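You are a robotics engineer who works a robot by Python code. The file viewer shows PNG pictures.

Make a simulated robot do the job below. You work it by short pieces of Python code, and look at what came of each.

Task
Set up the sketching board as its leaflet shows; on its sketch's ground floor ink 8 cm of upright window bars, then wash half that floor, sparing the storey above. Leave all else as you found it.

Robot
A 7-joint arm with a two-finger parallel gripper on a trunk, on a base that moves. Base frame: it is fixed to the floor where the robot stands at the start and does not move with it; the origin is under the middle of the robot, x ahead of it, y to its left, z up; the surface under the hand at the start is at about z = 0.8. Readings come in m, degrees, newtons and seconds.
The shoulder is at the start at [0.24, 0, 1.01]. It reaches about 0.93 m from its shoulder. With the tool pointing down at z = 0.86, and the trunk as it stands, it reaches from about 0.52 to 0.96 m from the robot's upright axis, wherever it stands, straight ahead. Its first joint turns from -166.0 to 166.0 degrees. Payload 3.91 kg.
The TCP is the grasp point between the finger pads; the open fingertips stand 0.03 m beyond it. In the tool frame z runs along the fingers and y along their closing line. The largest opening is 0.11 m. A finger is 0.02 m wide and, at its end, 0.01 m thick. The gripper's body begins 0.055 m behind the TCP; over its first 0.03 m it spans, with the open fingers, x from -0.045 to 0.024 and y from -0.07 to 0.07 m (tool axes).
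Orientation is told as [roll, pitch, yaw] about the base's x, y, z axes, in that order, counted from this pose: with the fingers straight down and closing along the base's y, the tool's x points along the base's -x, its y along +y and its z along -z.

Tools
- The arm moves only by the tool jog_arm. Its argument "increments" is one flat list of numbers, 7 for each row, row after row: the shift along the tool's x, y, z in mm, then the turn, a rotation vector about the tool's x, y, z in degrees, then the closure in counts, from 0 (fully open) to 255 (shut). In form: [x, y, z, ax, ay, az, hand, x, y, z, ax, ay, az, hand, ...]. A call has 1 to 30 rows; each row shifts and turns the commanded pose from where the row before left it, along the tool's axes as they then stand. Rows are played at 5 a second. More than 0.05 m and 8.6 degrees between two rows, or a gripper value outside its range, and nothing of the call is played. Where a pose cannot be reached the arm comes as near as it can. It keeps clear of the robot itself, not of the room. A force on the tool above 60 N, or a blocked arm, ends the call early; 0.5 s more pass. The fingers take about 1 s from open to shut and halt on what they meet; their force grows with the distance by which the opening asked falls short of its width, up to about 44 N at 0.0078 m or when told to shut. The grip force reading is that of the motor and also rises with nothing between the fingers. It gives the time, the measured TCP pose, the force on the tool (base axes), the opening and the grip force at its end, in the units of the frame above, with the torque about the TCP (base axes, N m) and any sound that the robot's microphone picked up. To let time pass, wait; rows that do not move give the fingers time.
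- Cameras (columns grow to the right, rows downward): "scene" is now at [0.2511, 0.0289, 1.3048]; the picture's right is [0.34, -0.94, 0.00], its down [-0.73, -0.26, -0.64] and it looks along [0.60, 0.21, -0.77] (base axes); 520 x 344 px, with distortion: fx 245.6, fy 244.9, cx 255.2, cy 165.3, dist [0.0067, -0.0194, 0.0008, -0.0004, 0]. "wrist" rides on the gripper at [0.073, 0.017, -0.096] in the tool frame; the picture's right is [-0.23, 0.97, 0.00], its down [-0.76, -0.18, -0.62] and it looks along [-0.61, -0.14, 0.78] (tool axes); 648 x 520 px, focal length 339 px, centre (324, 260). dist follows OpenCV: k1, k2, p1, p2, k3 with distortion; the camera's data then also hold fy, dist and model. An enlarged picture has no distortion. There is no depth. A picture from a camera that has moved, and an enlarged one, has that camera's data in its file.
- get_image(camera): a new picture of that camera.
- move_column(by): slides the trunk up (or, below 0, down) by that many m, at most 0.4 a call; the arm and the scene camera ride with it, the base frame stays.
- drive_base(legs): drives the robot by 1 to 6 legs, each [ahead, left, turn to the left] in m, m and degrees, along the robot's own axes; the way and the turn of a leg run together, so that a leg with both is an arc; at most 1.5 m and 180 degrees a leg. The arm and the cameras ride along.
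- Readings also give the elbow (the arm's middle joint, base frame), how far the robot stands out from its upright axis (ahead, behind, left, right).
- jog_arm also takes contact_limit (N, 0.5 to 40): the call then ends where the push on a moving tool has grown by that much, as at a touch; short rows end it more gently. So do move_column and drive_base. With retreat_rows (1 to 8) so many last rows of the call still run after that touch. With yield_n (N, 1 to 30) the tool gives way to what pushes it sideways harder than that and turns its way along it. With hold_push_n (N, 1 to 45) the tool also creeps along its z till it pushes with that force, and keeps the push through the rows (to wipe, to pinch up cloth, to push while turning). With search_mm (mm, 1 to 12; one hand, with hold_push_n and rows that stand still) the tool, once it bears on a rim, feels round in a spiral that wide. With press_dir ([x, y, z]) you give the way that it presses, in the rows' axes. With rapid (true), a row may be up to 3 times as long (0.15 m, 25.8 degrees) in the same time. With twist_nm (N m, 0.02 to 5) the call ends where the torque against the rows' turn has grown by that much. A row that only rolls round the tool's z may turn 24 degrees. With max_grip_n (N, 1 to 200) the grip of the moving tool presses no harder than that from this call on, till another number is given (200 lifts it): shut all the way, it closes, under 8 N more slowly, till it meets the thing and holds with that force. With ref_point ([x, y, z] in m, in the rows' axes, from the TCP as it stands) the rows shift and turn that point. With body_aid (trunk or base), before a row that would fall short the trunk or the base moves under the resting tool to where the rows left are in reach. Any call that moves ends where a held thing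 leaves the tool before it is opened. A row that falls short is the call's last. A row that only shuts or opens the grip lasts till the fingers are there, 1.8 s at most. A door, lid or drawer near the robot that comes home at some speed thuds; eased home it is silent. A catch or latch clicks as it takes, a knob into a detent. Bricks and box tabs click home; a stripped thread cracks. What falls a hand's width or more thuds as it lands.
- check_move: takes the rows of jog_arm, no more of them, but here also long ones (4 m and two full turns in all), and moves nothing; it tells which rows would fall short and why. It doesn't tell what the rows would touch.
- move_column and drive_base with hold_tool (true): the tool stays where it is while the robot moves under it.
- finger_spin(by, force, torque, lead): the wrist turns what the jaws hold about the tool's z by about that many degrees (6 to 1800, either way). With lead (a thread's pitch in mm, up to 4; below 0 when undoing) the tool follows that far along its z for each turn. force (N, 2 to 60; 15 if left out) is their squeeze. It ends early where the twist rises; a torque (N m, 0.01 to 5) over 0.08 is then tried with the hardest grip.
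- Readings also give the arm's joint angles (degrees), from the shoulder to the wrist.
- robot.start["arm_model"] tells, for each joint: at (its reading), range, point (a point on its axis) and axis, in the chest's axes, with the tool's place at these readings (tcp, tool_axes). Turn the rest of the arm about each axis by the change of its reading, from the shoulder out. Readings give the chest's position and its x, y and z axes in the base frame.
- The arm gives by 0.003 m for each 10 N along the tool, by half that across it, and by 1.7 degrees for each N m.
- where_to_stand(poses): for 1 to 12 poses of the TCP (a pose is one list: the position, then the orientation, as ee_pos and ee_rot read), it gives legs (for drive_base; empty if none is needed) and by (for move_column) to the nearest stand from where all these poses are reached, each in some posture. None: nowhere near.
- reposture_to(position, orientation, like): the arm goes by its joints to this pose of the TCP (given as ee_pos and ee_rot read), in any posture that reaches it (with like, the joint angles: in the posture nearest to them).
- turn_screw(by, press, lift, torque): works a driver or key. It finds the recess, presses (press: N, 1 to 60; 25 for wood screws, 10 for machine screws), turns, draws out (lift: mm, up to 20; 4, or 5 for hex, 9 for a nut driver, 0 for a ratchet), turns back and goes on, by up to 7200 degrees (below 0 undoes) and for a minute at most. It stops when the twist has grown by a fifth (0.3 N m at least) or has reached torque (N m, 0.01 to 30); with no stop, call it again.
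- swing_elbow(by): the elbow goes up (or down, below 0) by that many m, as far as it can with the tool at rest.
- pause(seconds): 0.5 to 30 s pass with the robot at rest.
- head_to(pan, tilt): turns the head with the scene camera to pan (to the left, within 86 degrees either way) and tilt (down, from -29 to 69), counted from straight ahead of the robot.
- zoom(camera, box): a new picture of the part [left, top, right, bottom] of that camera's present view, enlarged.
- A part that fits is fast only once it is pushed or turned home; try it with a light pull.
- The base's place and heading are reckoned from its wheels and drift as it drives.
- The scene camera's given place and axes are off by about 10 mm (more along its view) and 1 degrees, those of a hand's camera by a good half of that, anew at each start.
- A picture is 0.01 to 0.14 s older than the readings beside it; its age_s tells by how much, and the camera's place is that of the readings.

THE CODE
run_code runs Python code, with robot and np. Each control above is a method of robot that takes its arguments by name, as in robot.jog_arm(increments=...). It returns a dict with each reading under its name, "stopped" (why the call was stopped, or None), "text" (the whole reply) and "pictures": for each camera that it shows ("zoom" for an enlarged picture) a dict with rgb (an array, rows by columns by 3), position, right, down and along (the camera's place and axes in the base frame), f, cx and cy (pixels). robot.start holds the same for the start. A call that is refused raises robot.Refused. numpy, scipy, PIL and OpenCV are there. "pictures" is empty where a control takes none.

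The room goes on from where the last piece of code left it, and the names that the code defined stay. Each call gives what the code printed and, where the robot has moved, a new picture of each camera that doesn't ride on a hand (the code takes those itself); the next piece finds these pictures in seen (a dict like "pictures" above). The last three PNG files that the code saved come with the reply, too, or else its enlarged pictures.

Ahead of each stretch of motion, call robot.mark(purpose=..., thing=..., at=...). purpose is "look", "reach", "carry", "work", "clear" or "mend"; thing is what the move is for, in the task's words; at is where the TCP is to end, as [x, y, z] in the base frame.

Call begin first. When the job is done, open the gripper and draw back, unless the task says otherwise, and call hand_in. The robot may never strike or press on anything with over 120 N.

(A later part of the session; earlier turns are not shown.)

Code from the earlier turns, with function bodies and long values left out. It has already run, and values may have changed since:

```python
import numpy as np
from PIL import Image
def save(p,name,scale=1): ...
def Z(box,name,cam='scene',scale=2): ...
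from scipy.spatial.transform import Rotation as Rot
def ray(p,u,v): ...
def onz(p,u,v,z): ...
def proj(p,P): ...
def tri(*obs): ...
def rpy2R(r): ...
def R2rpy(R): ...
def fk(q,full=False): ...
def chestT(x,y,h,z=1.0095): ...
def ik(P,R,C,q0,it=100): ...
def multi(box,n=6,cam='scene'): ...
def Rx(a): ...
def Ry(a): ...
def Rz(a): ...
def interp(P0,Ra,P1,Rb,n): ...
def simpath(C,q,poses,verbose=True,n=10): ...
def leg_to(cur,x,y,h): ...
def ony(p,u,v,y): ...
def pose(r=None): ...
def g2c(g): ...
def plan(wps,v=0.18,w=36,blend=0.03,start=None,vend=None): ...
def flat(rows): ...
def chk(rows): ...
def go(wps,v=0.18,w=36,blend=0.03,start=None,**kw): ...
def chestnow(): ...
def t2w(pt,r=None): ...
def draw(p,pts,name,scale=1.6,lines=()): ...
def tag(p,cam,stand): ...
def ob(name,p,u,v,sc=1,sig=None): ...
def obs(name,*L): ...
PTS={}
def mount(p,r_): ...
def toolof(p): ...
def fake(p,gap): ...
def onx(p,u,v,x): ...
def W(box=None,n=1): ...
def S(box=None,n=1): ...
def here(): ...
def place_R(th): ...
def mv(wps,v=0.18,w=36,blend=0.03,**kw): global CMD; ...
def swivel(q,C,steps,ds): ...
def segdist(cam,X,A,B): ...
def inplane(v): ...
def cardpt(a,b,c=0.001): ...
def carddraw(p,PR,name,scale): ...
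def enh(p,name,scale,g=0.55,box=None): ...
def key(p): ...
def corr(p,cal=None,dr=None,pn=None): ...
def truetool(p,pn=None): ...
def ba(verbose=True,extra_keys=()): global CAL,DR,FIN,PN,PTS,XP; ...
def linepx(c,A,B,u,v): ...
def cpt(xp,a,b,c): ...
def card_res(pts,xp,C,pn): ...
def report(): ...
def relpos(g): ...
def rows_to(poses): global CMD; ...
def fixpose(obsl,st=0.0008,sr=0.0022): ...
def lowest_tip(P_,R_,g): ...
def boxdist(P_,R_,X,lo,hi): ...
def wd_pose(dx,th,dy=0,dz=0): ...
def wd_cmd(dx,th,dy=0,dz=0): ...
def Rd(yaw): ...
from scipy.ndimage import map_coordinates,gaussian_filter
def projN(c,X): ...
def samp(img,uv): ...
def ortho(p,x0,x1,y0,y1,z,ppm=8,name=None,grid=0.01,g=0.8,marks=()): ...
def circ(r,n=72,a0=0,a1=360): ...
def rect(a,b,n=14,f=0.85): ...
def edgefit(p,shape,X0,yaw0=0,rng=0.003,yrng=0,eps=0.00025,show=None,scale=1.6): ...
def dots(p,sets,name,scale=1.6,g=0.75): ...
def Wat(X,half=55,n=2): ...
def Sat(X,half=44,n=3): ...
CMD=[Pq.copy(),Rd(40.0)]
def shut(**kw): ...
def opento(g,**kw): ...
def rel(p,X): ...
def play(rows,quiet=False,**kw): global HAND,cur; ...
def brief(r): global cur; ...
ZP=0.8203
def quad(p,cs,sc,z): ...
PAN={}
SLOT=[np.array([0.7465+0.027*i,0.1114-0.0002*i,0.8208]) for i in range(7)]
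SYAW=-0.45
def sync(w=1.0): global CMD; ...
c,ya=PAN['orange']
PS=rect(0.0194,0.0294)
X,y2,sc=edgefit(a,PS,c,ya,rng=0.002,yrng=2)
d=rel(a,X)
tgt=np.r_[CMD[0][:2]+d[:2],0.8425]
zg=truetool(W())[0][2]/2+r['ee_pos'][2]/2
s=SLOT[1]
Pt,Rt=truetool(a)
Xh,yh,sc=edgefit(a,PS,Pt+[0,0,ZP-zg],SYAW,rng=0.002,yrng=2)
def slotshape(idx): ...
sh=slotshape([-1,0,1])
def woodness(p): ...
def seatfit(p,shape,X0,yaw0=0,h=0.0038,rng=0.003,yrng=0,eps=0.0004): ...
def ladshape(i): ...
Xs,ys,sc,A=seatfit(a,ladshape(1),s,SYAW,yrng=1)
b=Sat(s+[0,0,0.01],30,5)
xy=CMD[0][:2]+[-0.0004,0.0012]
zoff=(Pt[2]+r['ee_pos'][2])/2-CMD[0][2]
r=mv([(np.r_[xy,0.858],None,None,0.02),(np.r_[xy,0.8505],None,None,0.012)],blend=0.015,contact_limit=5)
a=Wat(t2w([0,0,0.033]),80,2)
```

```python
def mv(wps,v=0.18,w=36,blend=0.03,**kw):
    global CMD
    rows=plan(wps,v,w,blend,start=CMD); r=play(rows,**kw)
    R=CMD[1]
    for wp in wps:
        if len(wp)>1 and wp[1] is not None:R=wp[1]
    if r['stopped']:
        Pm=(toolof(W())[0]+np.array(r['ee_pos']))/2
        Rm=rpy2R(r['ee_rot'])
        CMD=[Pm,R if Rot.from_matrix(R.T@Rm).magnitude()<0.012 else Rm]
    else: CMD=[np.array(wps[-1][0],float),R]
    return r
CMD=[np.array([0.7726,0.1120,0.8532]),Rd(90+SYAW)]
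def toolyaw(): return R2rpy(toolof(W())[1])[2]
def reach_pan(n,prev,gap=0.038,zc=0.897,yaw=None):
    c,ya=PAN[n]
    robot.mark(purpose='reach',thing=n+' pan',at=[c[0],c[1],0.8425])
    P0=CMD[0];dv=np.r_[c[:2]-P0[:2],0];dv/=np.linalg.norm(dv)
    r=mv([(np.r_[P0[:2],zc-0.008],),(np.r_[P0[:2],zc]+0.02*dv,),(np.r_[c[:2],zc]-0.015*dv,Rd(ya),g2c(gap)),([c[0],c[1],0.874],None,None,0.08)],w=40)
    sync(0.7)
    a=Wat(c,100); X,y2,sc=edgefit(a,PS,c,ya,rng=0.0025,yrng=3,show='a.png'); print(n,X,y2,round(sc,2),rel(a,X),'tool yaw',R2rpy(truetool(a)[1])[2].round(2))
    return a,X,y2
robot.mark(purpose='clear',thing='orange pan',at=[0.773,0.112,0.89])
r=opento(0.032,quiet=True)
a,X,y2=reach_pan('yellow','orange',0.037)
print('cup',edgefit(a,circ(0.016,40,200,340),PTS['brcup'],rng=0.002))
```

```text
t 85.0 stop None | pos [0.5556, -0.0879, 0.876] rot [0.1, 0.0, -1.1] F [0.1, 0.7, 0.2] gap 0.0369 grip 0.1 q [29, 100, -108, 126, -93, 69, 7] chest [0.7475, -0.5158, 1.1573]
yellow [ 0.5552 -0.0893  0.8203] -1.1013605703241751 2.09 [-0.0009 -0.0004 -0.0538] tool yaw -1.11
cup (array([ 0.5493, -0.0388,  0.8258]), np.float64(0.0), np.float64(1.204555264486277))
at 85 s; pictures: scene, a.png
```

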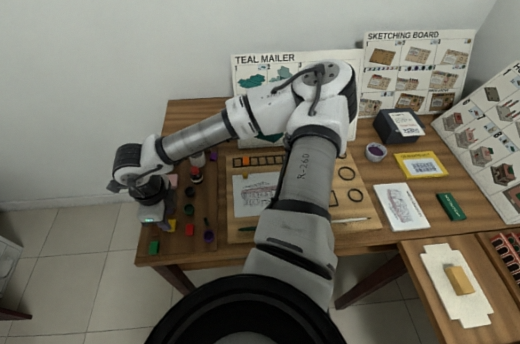

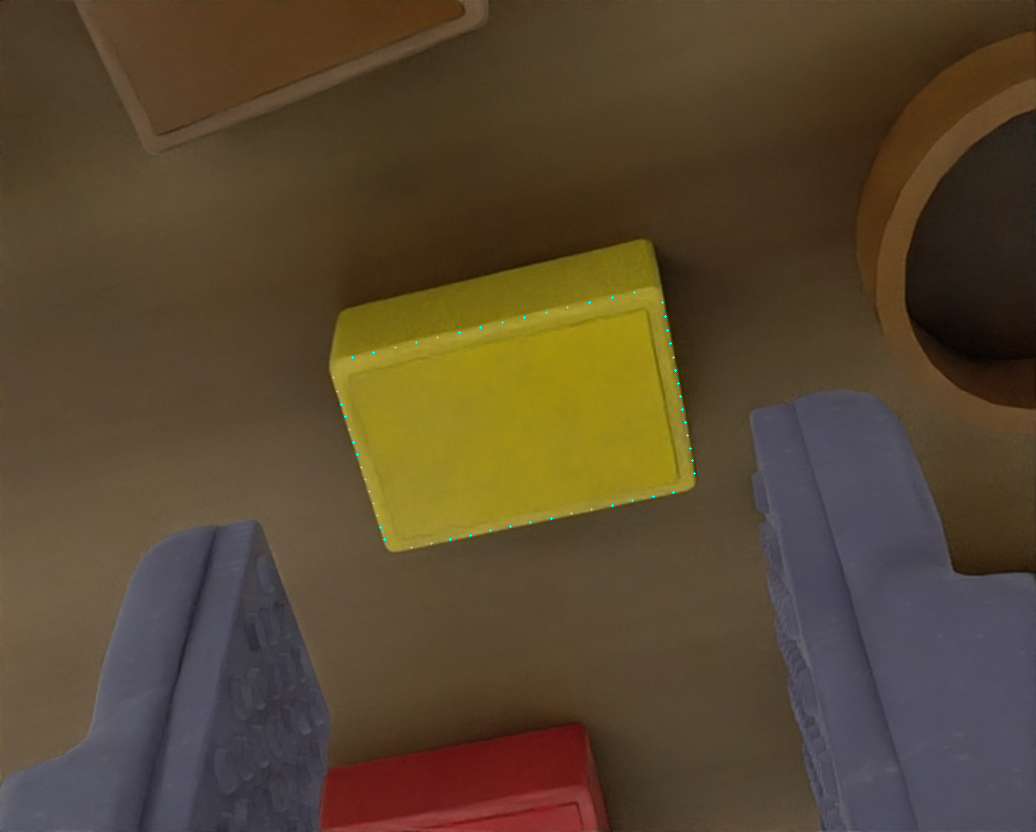

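```python
def take_pan(n,i,a,X,y2,zc=0.90,dxy=(0,0)):
    global zg,Xh,Xs
    d=rel(a,X);tgt=np.r_[CMD[0][:2]+d[:2]+dxy,0.8425];R=Rd(R2rpy(CMD[1])[2]+y2-R2rpy(truetool(a)[1])[2])
    r=mv([(tgt+[0,0,0.018],R,None,0.06),(tgt,None,None,0.05)],blend=0.02,quiet=True)
    if r['stopped'] or r['contact_force'][2]>3: print('touch on the way down',r['contact_force']);return None
    r=shut(); zg=truetool(W())[0][2]/2+r['ee_pos'][2]/2
    if not 0.026<r['finger_gap']<0.032: print('bad grip');return None
    s=SLOT[i];dv=np.r_[s[:2]-tgt[:2],0];dv/=np.linalg.norm(dv)
    robot.mark(purpose='carry',thing=n+' pan',at=[s[0],s[1],0.853])
    r=mv([(np.r_[tgt[:2],zc-0.01],),(np.r_[tgt[:2],zc]+0.015*dv,),(np.r_[s[:2],zc-0.005]-0.015*dv,Rd(SYAW)),([s[0],s[1],0.864],None,None,0.06)],w=40)
    return look_pan(i)
def look_pan(i):
    global Xh,Xs
    s=SLOT[i];a=Wat(t2w([0,0,0.033]),95,3);Pt,Rt=truetool(a);ty=R2rpy(Rt)[2]
    Xh,yh,sc=edgefit(a,PS,Pt+[0,0,ZP-zg],ty,rng=0.002,yrng=0)
    Xs,ys,s2_,A=seatfit(a,ladshape(i),s,SYAW,yrng=1)
    print('tool',Pt,round(ty,2),'held',Xh-Pt,round(sc,2),'seat',Xs,ys,round(s2_,2),'corr',(Xs-Xh)[:2])
    dots(a,[PS[0]@Rz(yh).T+Xh,PS[0]@Rz(yh).T+Xh-[0,0,0.012],A],'a.png');sync(0.5)
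    return (Xs-Xh)[:2],ys-ty
res=take_pan('yellow',0,a,X,y2,zc=0.905,dxy=(0,-0.0005))
```

```text
t 86.9 stop None | pos [0.5544, -0.0883, 0.8437] rot [0.0, 0.1, -1.0] F [1.0, 0.2, -0.1] gap 0.0289 grip 43.2 q [28, 97, -112, 125, -97, 68, 8] chest [0.7475, -0.5157, 1.1573]
   >> mean force: [0.0, -0.01, -0.18]
t 90.0 stop None | pos [0.7461, 0.1128, 0.8651] rot [-0.2, 0.0, -0.4] F [0.3, -0.7, 0.4] gap 0.0289 grip 44.1 q [45, 97, -109, 96, -85, 70, -41] chest [0.7475, -0.5157, 1.1573]
tool [0.7451 0.1129 0.8642] -0.53 held [ 0.0014 -0.001  -0.0226] 1.65 seat [0.7456 0.1119 0.8208] -0.95 0.35 corr [-0.0009 -0.    ]
at 90 s; pictures: scene, a.png
```

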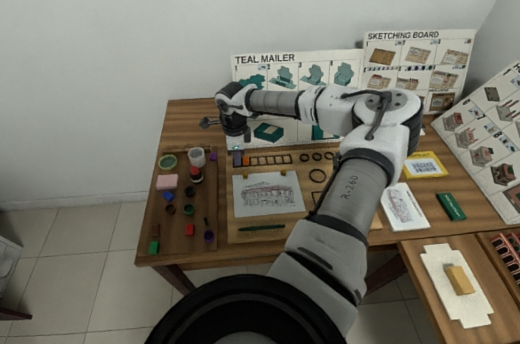

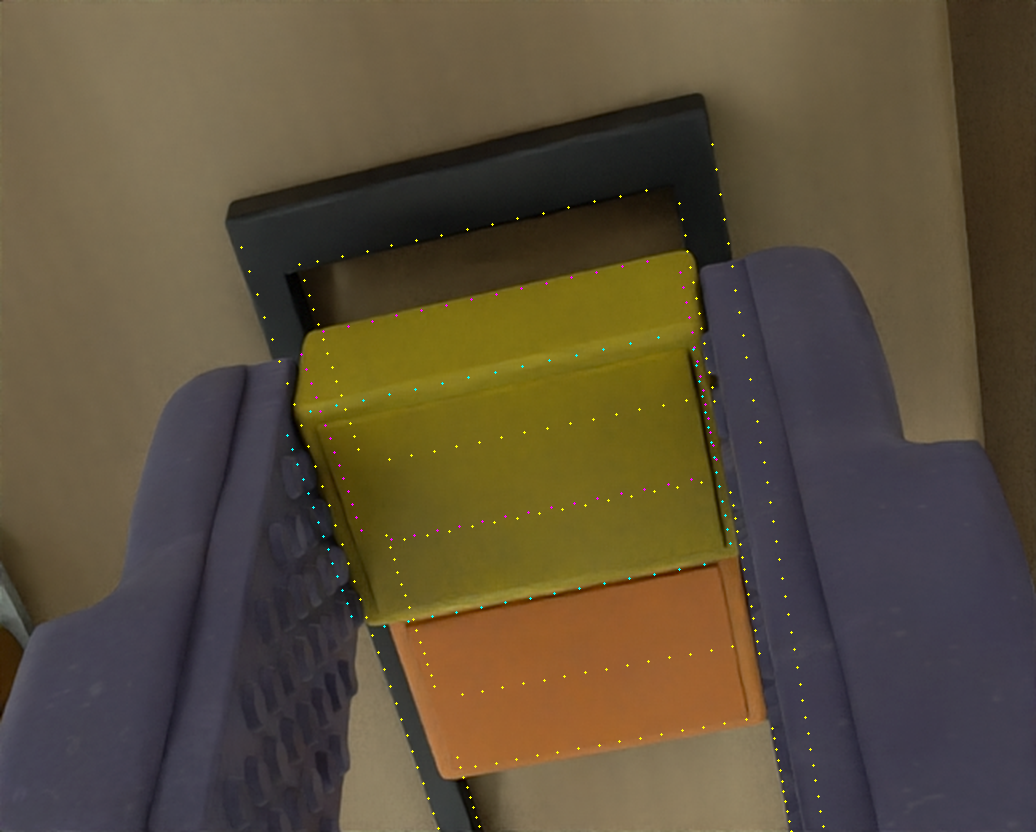

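```python
def look_pan(i):
    global Xh,Xs
    s=SLOT[i];a=Wat(t2w([0,0,0.033]),95,3);Pt,Rt=truetool(a);ty=R2rpy(Rt)[2]
    P_,N=PS;kp=np.abs(N[:,0])>0.5
    Xh,yh,sc=edgefit(a,(P_[kp]*[1,0.8,1],N[kp]),Pt+[0,0,ZP-zg],ty,rng=0.002,yrng=0)
    h=Rt.T@(Xh-Pt);h[1]=0;Xh=Pt+Rt@h
    Xs,ys,s2_,A=seatfit(a,ladshape(i),s,SYAW,yrng=1)
    print('tool',Pt,round(ty,2),'held',Xh-Pt,round(sc,2),'seat',Xs,ys,round(s2_,2),'corr',(Xs-Xh)[:2])
    dots(a,[PS[0]@Rz(yh).T+Xh,PS[0]@Rz(yh).T+Xh-[0,0,0.012],A],'a.png');sync(0.5)
    return (Xs-Xh)[:2],ys-ty
def seat(dxy,zseat,lim=7,over=0.0045,above=0.006):
    xy=CMD[0][:2]+dxy
    r=mv([(np.r_[xy,zseat+above],None,None,0.02),(np.r_[xy,zseat-over],None,None,0.012)],blend=0.015,contact_limit=lim)
    return r,('snap' in r['text'] or 'click' in r['text'])
res=look_pan(0)
r,ok=seat(res[0],zg+0.0095); print(ok)
a=Wat(t2w([0,0,0.033]),80,2); save(a,'b.png',1.6)
```

```text
tool [0.7451 0.1129 0.8642] -0.53 held [ 0.0014 -0.     -0.0226] 1.71 seat [0.7456 0.1119 0.8208] -0.95 0.35 corr [-0.0009 -0.001 ]
t 91.9 stop stopped in row 7: the force on the tool changed by as much as was asked; the commanded pose now lies on the row's line, as far along as the tool got | pos [0.7439, 0.1118, 0.8526] rot [0.2, 0.0, -0.4] F [-0.7, 1.8, -1.4] gap 0.0289 grip 43.5 q [45, 96, -110, 96, -86, 69, -40] chest [0.7475, -0.5156, 1.1572]
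   >> heard: snap
   >> stopped in row 7: the force on the tool changed by as much as was asked; the commanded pose now lies on the row's line, as far along as the tool got
True
at 92 s; pictures: scene, a.png, b.png
```

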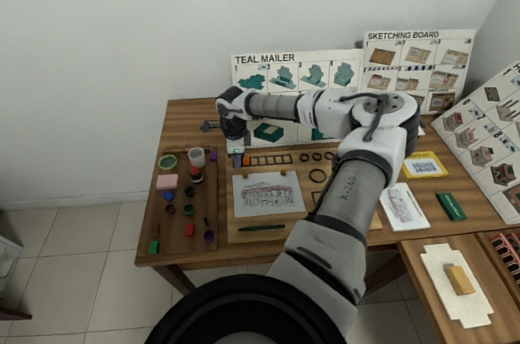

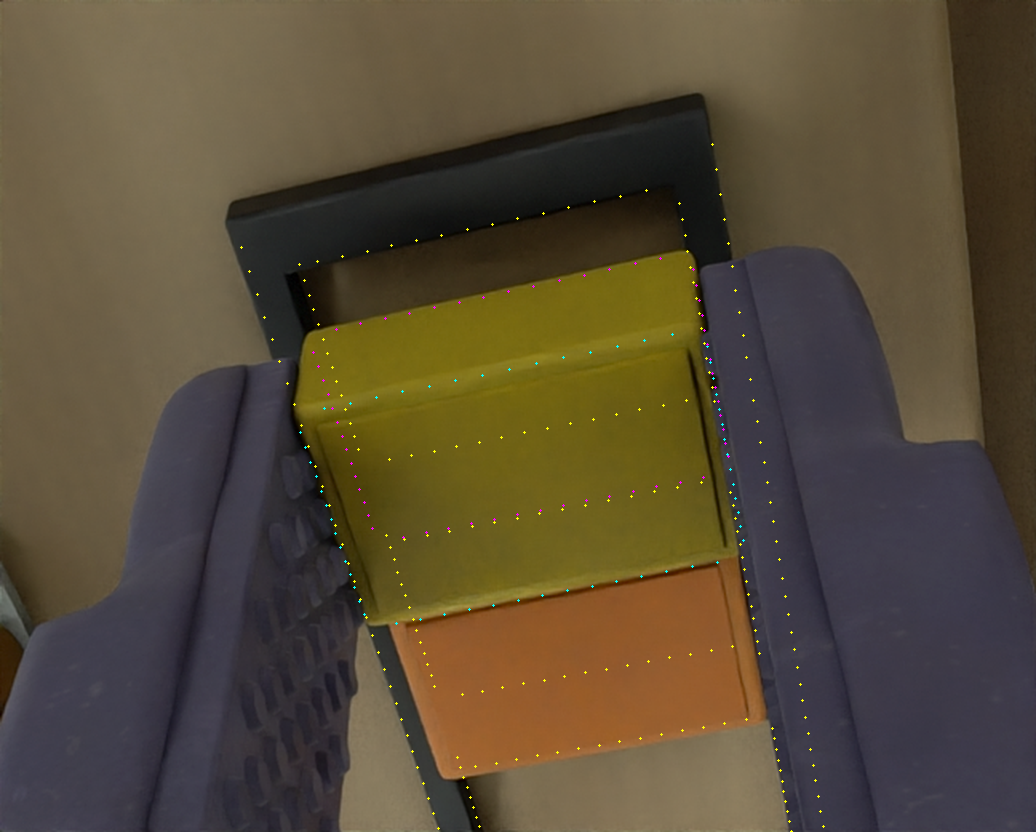

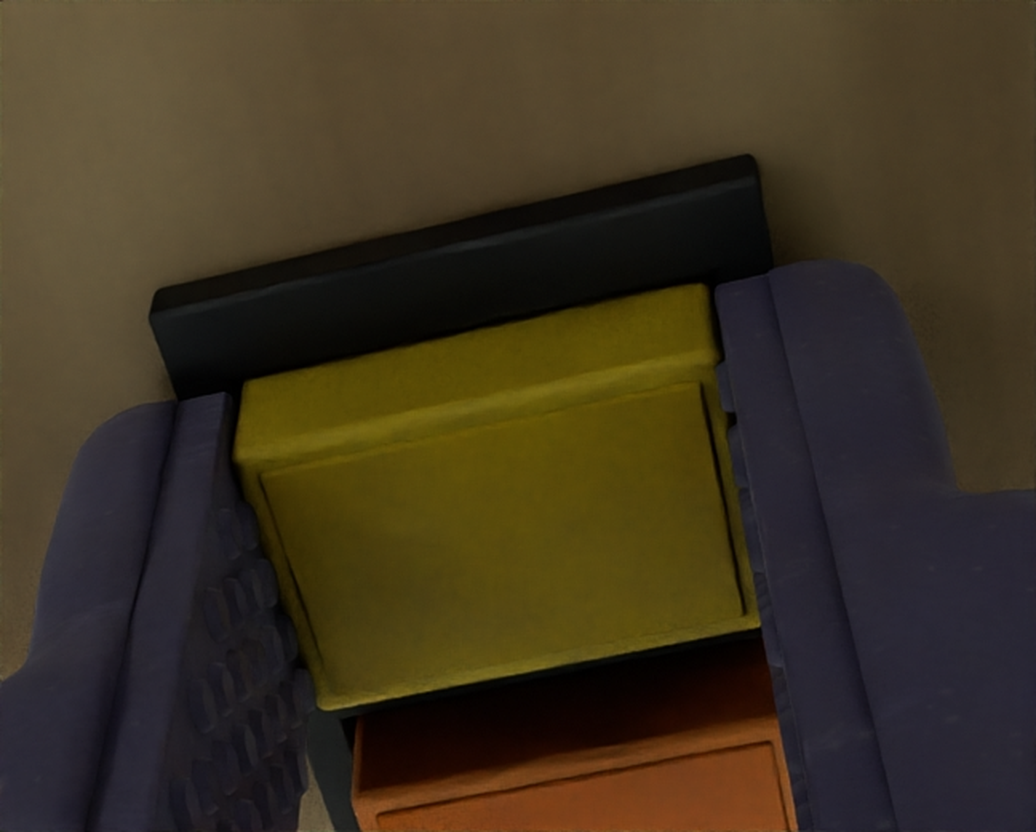

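```python
def release(thing,g):
    robot.mark(purpose='clear',thing=thing,at=list(CMD[0]+[0,0,0.04]))
    return opento(g,quiet=True)
release('yellow pan',0.039)
a,X,y2=reach_pan('red','yellow',0.039,zc=0.90)
Image.open('a.png').save('b.png')
res=take_pan('red',2,a,X,y2,zc=0.905)
```

```text
t 95.4 stop None | pos [0.6058, -0.1067, 0.8767] rot [-0.2, -0.3, -2.5] F [0.3, 0.1, -0.1] gap 0.0388 grip 0.1 q [38, 102, -109, 134, -94, 68, 7] chest [0.7475, -0.5157, 1.1573]
red [ 0.6054 -0.1052  0.8203] -1.8609358851608988 1.54 [-0.0005  0.0015 -0.0558] tool yaw -2.58
t 97.5 stop None | pos [0.6044, -0.1052, 0.8419] rot [-0.1, -0.1, -1.6] F [-0.8, -0.4, 0.6] gap 0.0287 grip 44.2 q [36, 99, -114, 132, -99, 66, 7] chest [0.7475, -0.5157, 1.1573]
   >> mean force: [0.06, 0.38, 0.06]
t 100.6 stop None | pos [0.801, 0.1091, 0.8622] rot [0.0, 0.0, -0.6] F [0.5, 0.0, 0.7] gap 0.0287 grip 43.7 q [50, 98, -110, 96, -84, 69, -47] chest [0.7475, -0.5157, 1.1573]
tool [0.8022 0.1099 0.8627] -0.63 held [ 0.0001 -0.     -0.0213] 1.58 seat [0.8024 0.1114 0.8208] -0.7 0.23 corr [0.0001 0.0014]
at 101 s; pictures: scene, b.png, a.png
```

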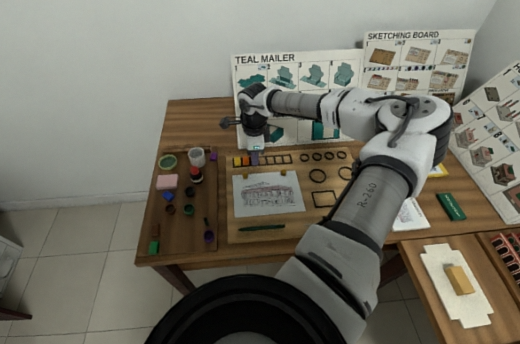

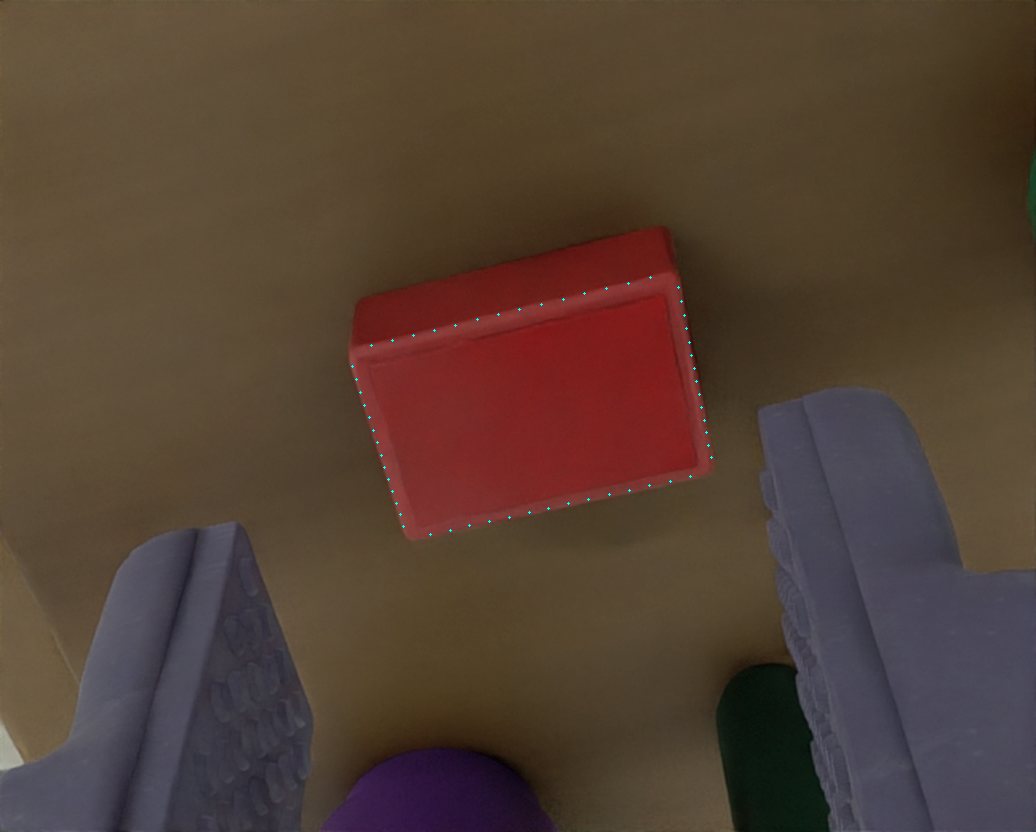

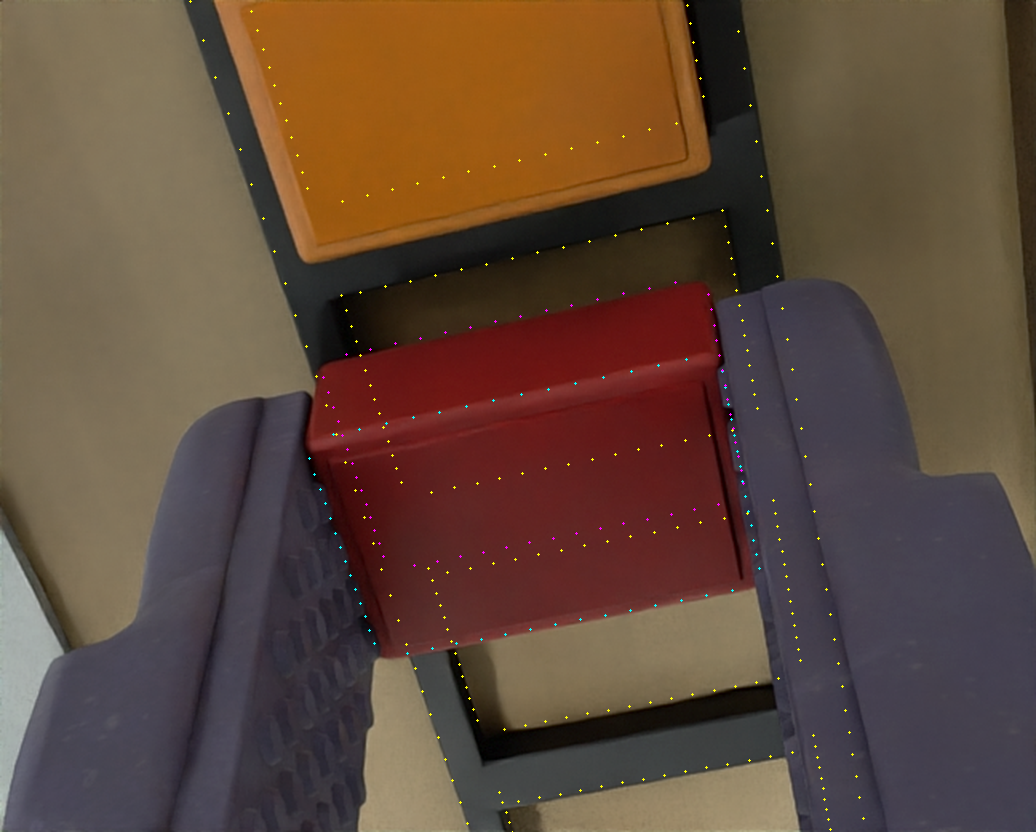

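```python
r,ok=seat(res[0],zg+0.0095); print(ok)
if ok:
    release('red pan',0.039)
    a,X,y2=reach_pan('purple','red',0.039,zc=0.895)
    b=Wat(X,150)
    Pt,Rt=truetool(b)
    def footprint(X,yaw,g,z):
        o=[]
        for sgn in (-1,1):
            P_,_=rect(0.02,0.012,8,1.0);o.append((P_+[0,sgn*(g/2+0.006),0])@Rz(yaw).T+np.r_[X[:2],z])
        return np.vstack(o)
    dots(b,[footprint(X,y2,0.039,0.825)],'b.png')
```

```text
t 102.4 stop stopped in row 7: the force on the tool changed by as much as was asked; the commanded pose now lies on the row's line, as far along as the tool got | pos [0.7999, 0.1114, 0.8529] rot [-0.1, 0.0, -0.6] F [0.3, -2.5, 1.3] gap 0.0287 grip 44.4 q [50, 97, -111, 95, -85, 68, -47] chest [0.7475, -0.5159, 1.1573]
   >> stopped in row 7: the force on the tool changed by as much as was asked; the commanded pose now lies on the row's line, as far along as the tool got
False
at 102 s; pictures: scene
```

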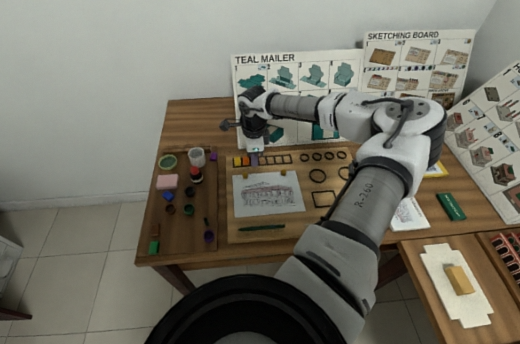

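```python
a=Wat(t2w([0,0,0.033]),80,3); enh(a,'a.png',1.6,0.7); print(truetool(a)[0],zg)
b=Sat(SLOT[2],25,5); save(b,'b.png',2)
res=look_pan(2)
```

```text
[0.8004 0.1111 0.8532] 0.8415674852891891
tool [0.8004 0.1111 0.8532] -0.54 held [ 0.0011  0.     -0.0213] 1.74 seat [0.8023 0.11   0.8208] -0.7 0.25 corr [ 0.0008 -0.0011]
at 102 s; pictures: b.png, a.png
```

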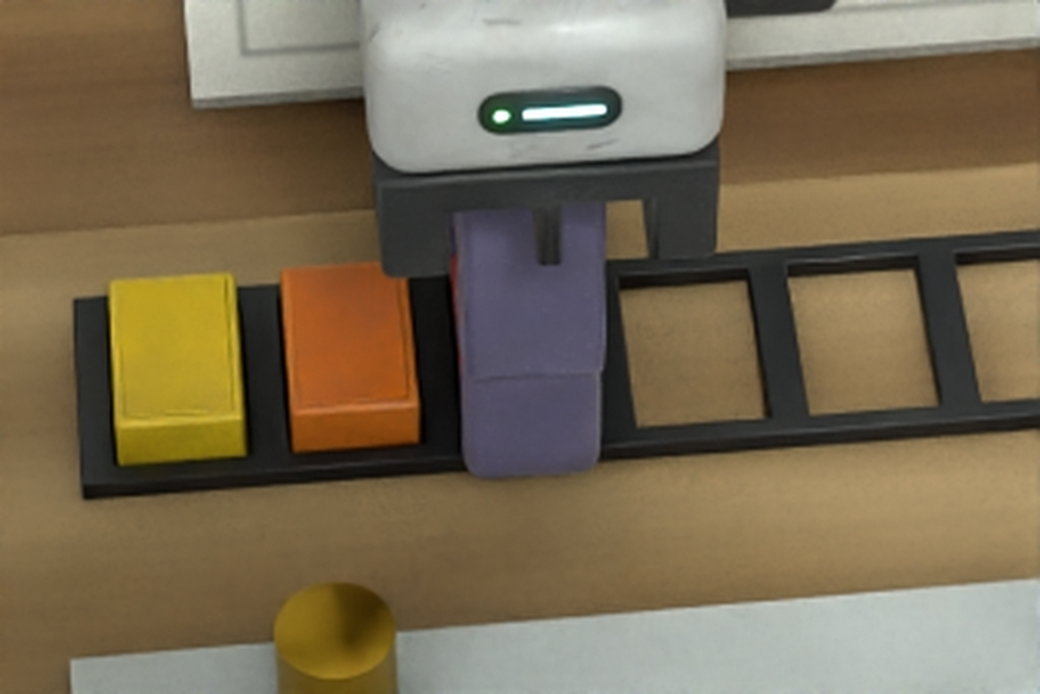

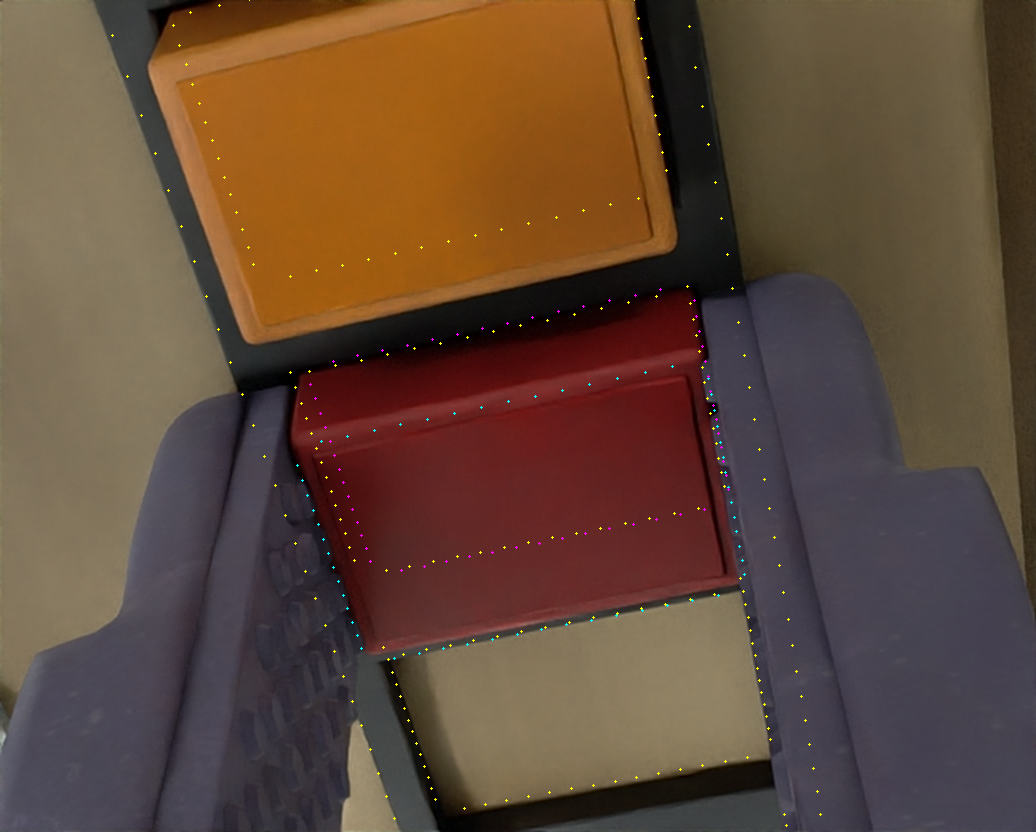

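```python
robot.mark(purpose='work',thing='red pan',at=[0.801,0.1105,0.851])
xy=CMD[0][:2]+[0.0009,-0.0008]
r=mv([(np.r_[xy,CMD[0][2]-0.001],None,None,0.01),(np.r_[xy,0.846],None,None,0.012)],blend=0.01,contact_limit=10)
```

```text
t 103.9 stop stopped in row 4: the force on the tool changed by as much as was asked; the commanded pose now lies on the row's line, as far along as the tool got | pos [0.8004, 0.1113, 0.8529] rot [0.0, 0.1, -0.6] F [-2.4, -0.6, 2.7] gap 0.0287 grip 44.0 q [50, 97, -111, 95, -85, 68, -47] chest [0.7473, -0.5159, 1.1573]
   >> stopped in row 4: the force on the tool changed by as much as was asked; the commanded pose now lies on the row's line, as far along as the tool got
at 104 s; pictures: scene
```

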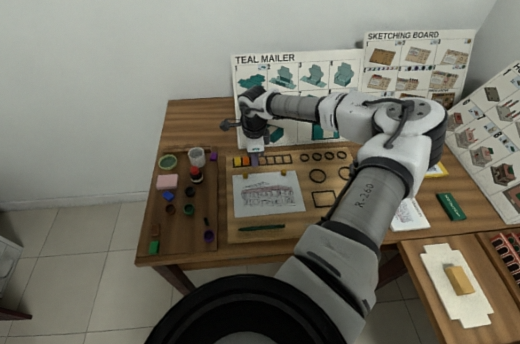

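```python
a=Wat(t2w([0.012,0,0.03]),70,5); enh(a,'a.png',1.6,0.5)
Pt,Rt=truetool(a); print(Pt)
b=Wat(SLOT[1]+[0.003,0,0.005],100,3)
Xo,_,_=edgefit(b,PS,np.r_[SLOT[1][:2],0.830],-0.5,rng=0.003); print('orange top (z .830)',Xo)
enh(b,'b.png',1.6,0.5)
```

```text
[0.8    0.1111 0.8502]
orange top (z .830) [0.7724 0.1111 0.83  ]
at 104 s; pictures: a.png, b.png
```

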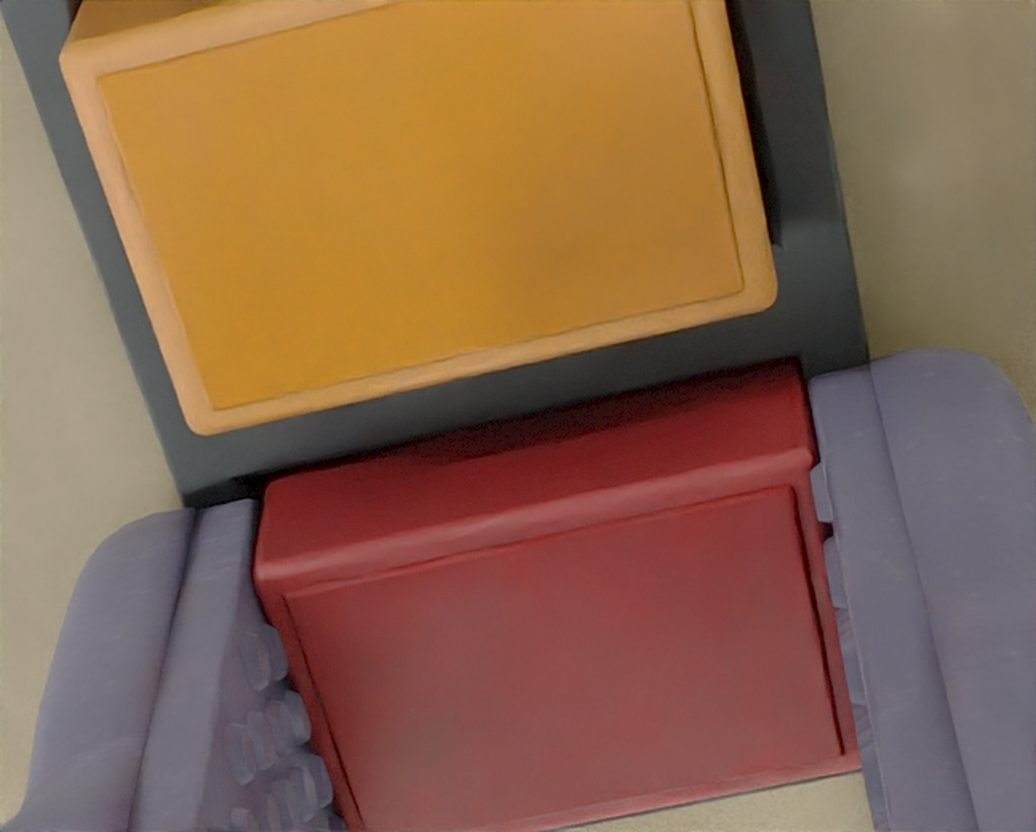

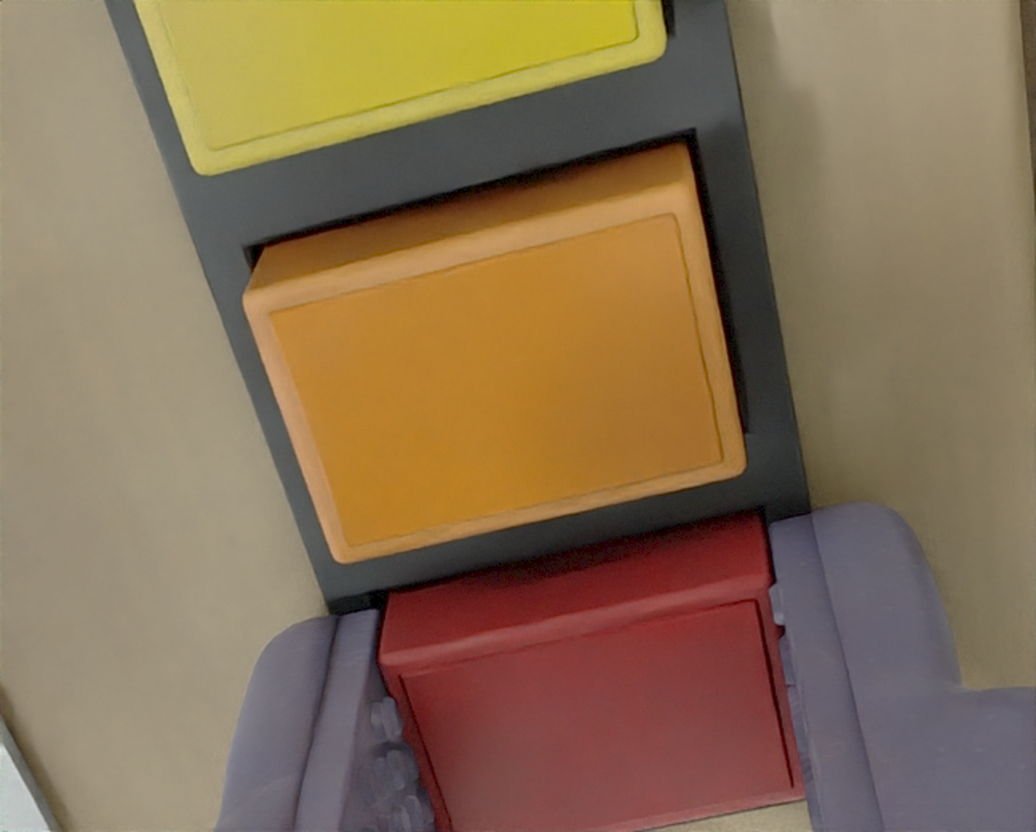

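```python
robot.mark(purpose='mend',thing='red pan',at=[0.8005,0.111,0.8545])
r=opento(0.035,quiet=True)
r=mv([(np.r_[CMD[0][:2]+[0,-0.0004],CMD[0][2]+0.004],None,None,0.02)],blend=0.01,quiet=True)
r=shut()
r=mv([(CMD[0]-[0,0,0.006],None,None,0.012)],blend=0.01,contact_limit=8)
```

```text
t 105.9 stop stopped in row 2: the held thing left the tool; the commanded pose is now the measured one | pos [0.8024, 0.1104, 0.855] rot [0.0, 0.1, -0.6] F [0.5, -0.9, 0.6] gap 0.0346 grip 0.0 q [50, 97, -111, 95, -84, 69, -47] chest [0.7475, -0.5157, 1.1573]
   >> stopped in row 2: the held thing left the tool; the commanded pose is now the measured one
t 106.4 stop None | pos [0.8024, 0.1104, 0.8549] rot [0.0, 0.1, -0.6] F [-0.8, 0.4, -0.1] gap 0.0286 grip 44.2 q [50, 97, -111, 95, -84, 69, -47] chest [0.7475, -0.5157, 1.1573]
   >> mean force: [0.07, -0.11, 0.01]
t 107.8 stop stopped in row 4: the force on the tool changed by as much as was asked; the commanded pose now lies on the row's line, as far along as the tool got | pos [0.802, 0.1105, 0.8549] rot [0.1, 0.1, -0.6] F [0.4, 0.0, 3.1] gap 0.0286 grip 44.1 q [50, 97, -111, 95, -84, 68, -47] chest [0.7475, -0.516, 1.1573]
   >> heard: snap
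   >> stopped in row 4: the force on the tool changed by as much as was asked; the commanded pose now lies on the row's line, as far along as the tool got
at 108 s; pictures: scene
```

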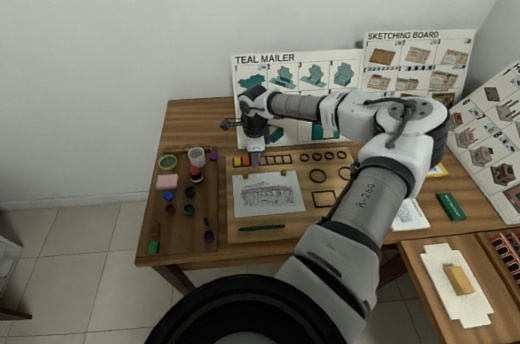

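```python
ZG=0.8445
def take_pan(n,i,a,X,y2,zc=0.90,dxy=(0,0)):
    global zg,Xh,Xs
    d=rel(a,X);tgt=np.r_[CMD[0][:2]+d[:2]+dxy,ZG];R=Rd(R2rpy(CMD[1])[2]+y2-R2rpy(truetool(a)[1])[2])
    r=mv([(tgt+[0,0,0.018],R,None,0.06),(tgt,None,None,0.05)],blend=0.02,quiet=True)
    if r['stopped'] or r['contact_force'][2]>3: print('touch on the way down',r['contact_force']);return None
    r=shut(); zg=(truetool(W())[0][2]+r['ee_pos'][2]+ZG)/3
    if not 0.026<r['finger_gap']<0.032: print('bad grip');return None
    s=SLOT[i];dv=np.r_[s[:2]-tgt[:2],0];dv/=np.linalg.norm(dv)
    robot.mark(purpose='carry',thing=n+' pan',at=[s[0],s[1],0.8545])
    r=mv([(np.r_[tgt[:2],zc-0.01],),(np.r_[tgt[:2],zc]+0.015*dv,),(np.r_[s[:2],zc-0.005]-0.015*dv,Rd(SYAW)),([s[0],s[1],0.866],None,None,0.06)],w=40)
    return look_pan(i)
def footprint(X,yaw,g,z):
    o=[]
    for sgn in (-1,1):
        P_,_=rect(0.02,0.012,8,1.0);o.append((P_+[0,sgn*(g/2+0.006),0])@Rz(yaw).T+np.r_[X[:2],z])
    return np.vstack(o)
release('red pan',0.039)
a,X,y2=reach_pan('purple','red',0.039,zc=0.895)
b=Wat(X,150)
dots(b,[footprint(X,y2,0.039,0.825)],'b.png')
```

```text
t 110.6 stop None | pos [0.6678, 0.1486, 0.8733] rot [-0.1, 0.0, -15.8] F [0.3, 0.2, -0.5] gap 0.0385 grip 0.0 q [32, 97, -109, 86, -81, 72, -23] chest [0.7475, -0.5157, 1.1573]
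purple [0.6682 0.1493 0.8203] -17.516795203211075 1.42 [ 0.001   0.0002 -0.0541] tool yaw -15.71
at 111 s; pictures: scene, a.png, b.png
```

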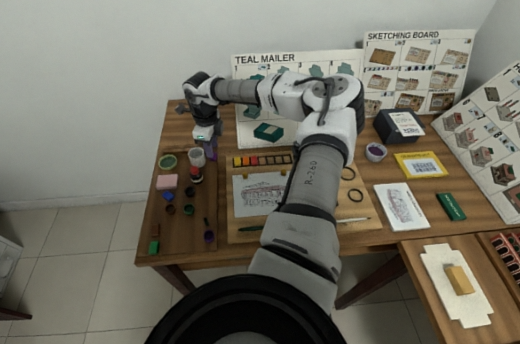

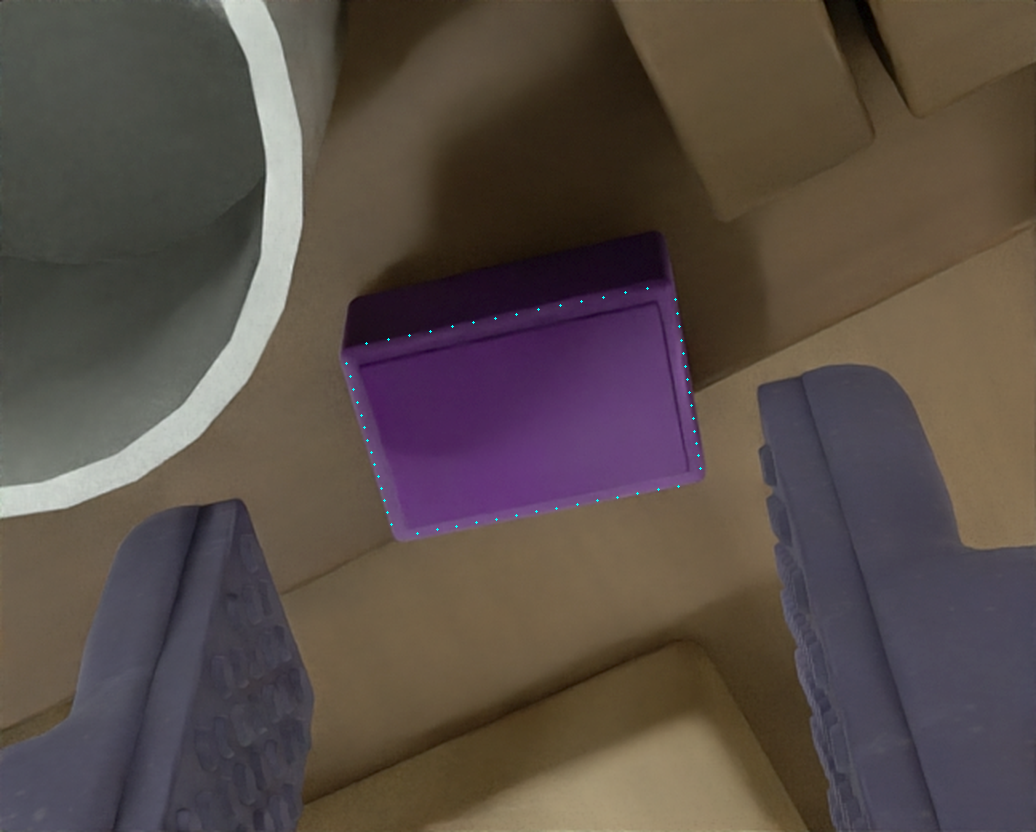

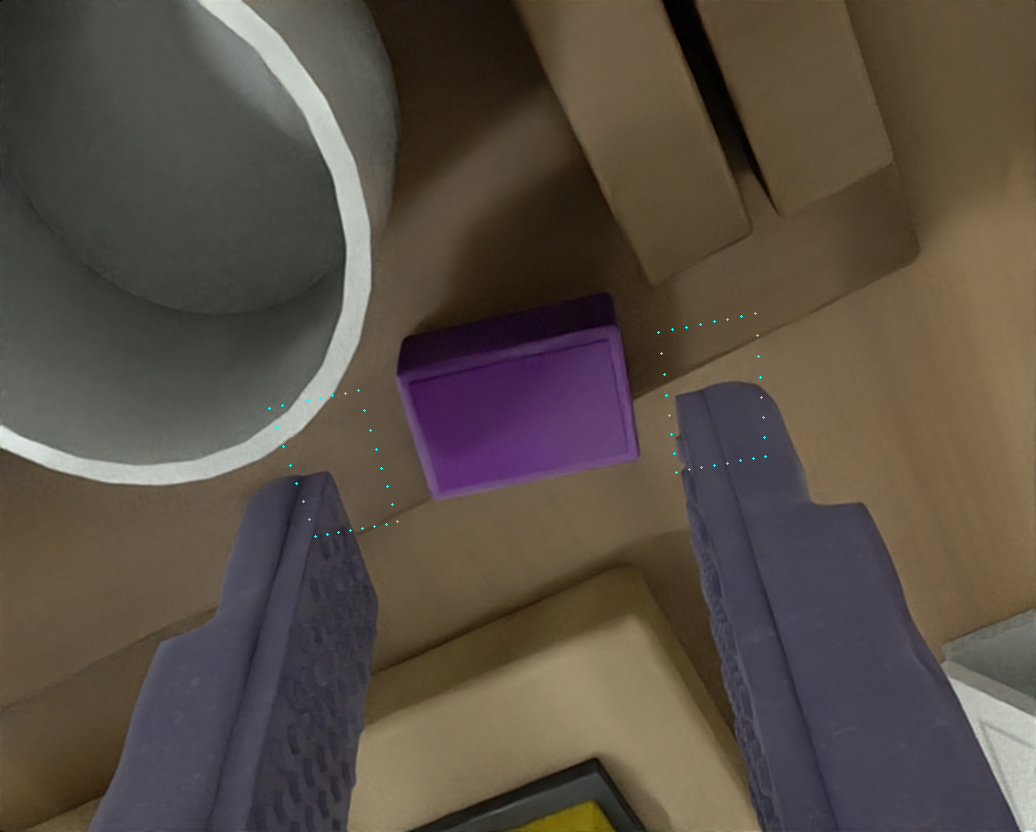

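```python
res=take_pan('purple',3,a,X,y2,zc=0.888)
Image.open('a.png').save('b.png')
ok=False
if res is not None and np.abs(res[0]).max()<0.003:
    r,ok=seat(res[0],zg+0.0098); print(ok)
if ok:
    release('purple pan',0.04)
    a,X,y2=reach_pan('blue','purple',0.039,zc=0.915)
    b=Wat(X,150); dots(b,[footprint(X,y2,0.039,0.825)],'c.png')
```

```text
t 112.5 stop None | pos [0.6688, 0.1491, 0.8443] rot [-0.1, 0.0, -17.6] F [-0.1, -0.7, 0.2] gap 0.0286 grip 43.9 q [31, 94, -111, 84, -83, 70, -22] chest [0.7475, -0.5157, 1.1573]
   >> mean force: [-0.08, -0.17, 0.07]
t 114.7 stop None | pos [0.8271, 0.1123, 0.8663] rot [0.0, 0.3, -0.8] F [0.5, 0.0, -0.3] gap 0.0286 grip 44.1 q [53, 98, -110, 95, -83, 69, -50] chest [0.7475, -0.5157, 1.1573]
tool [0.8284 0.1118 0.8651] -0.86 held [ 0.0003  0.     -0.0242] 1.61 seat [0.8277 0.1107 0.8208] -0.95 0.37 corr [-0.0009 -0.0011]
t 116.7 stop stopped in row 7: the force on the tool changed by as much as was asked; the commanded pose now lies on the row's line, as far along as the tool got | pos [0.8269, 0.1094, 0.8549] rot [0.0, 0.1, -0.2] F [-0.3, 1.2, 0.6] gap 0.0286 grip 43.7 q [52, 97, -111, 94, -84, 68, -50] chest [0.7474, -0.5158, 1.1572]
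   >> heard: snap
   >> stopped in row 7: the force on the tool changed by as much as was asked; the commanded pose now lies on the row's line, as far along as the tool got
True
t 120.8 stop None | pos [0.534, 0.0059, 0.8746] rot [0.3, 0.1, 48.9] F [-0.2, -0.4, 0.6] gap 0.0397 grip 0.2 q [25, 98, -107, 108, -88, 71, -57] chest [0.7475, -0.5158, 1.1573]
blue [0.5346 0.0076 0.8203] 48.910106175875484 1.84 [ 0.0014  0.0016 -0.0534] tool yaw 48.85
at 121 s; pictures: scene, b.png, a.png, c.png
```

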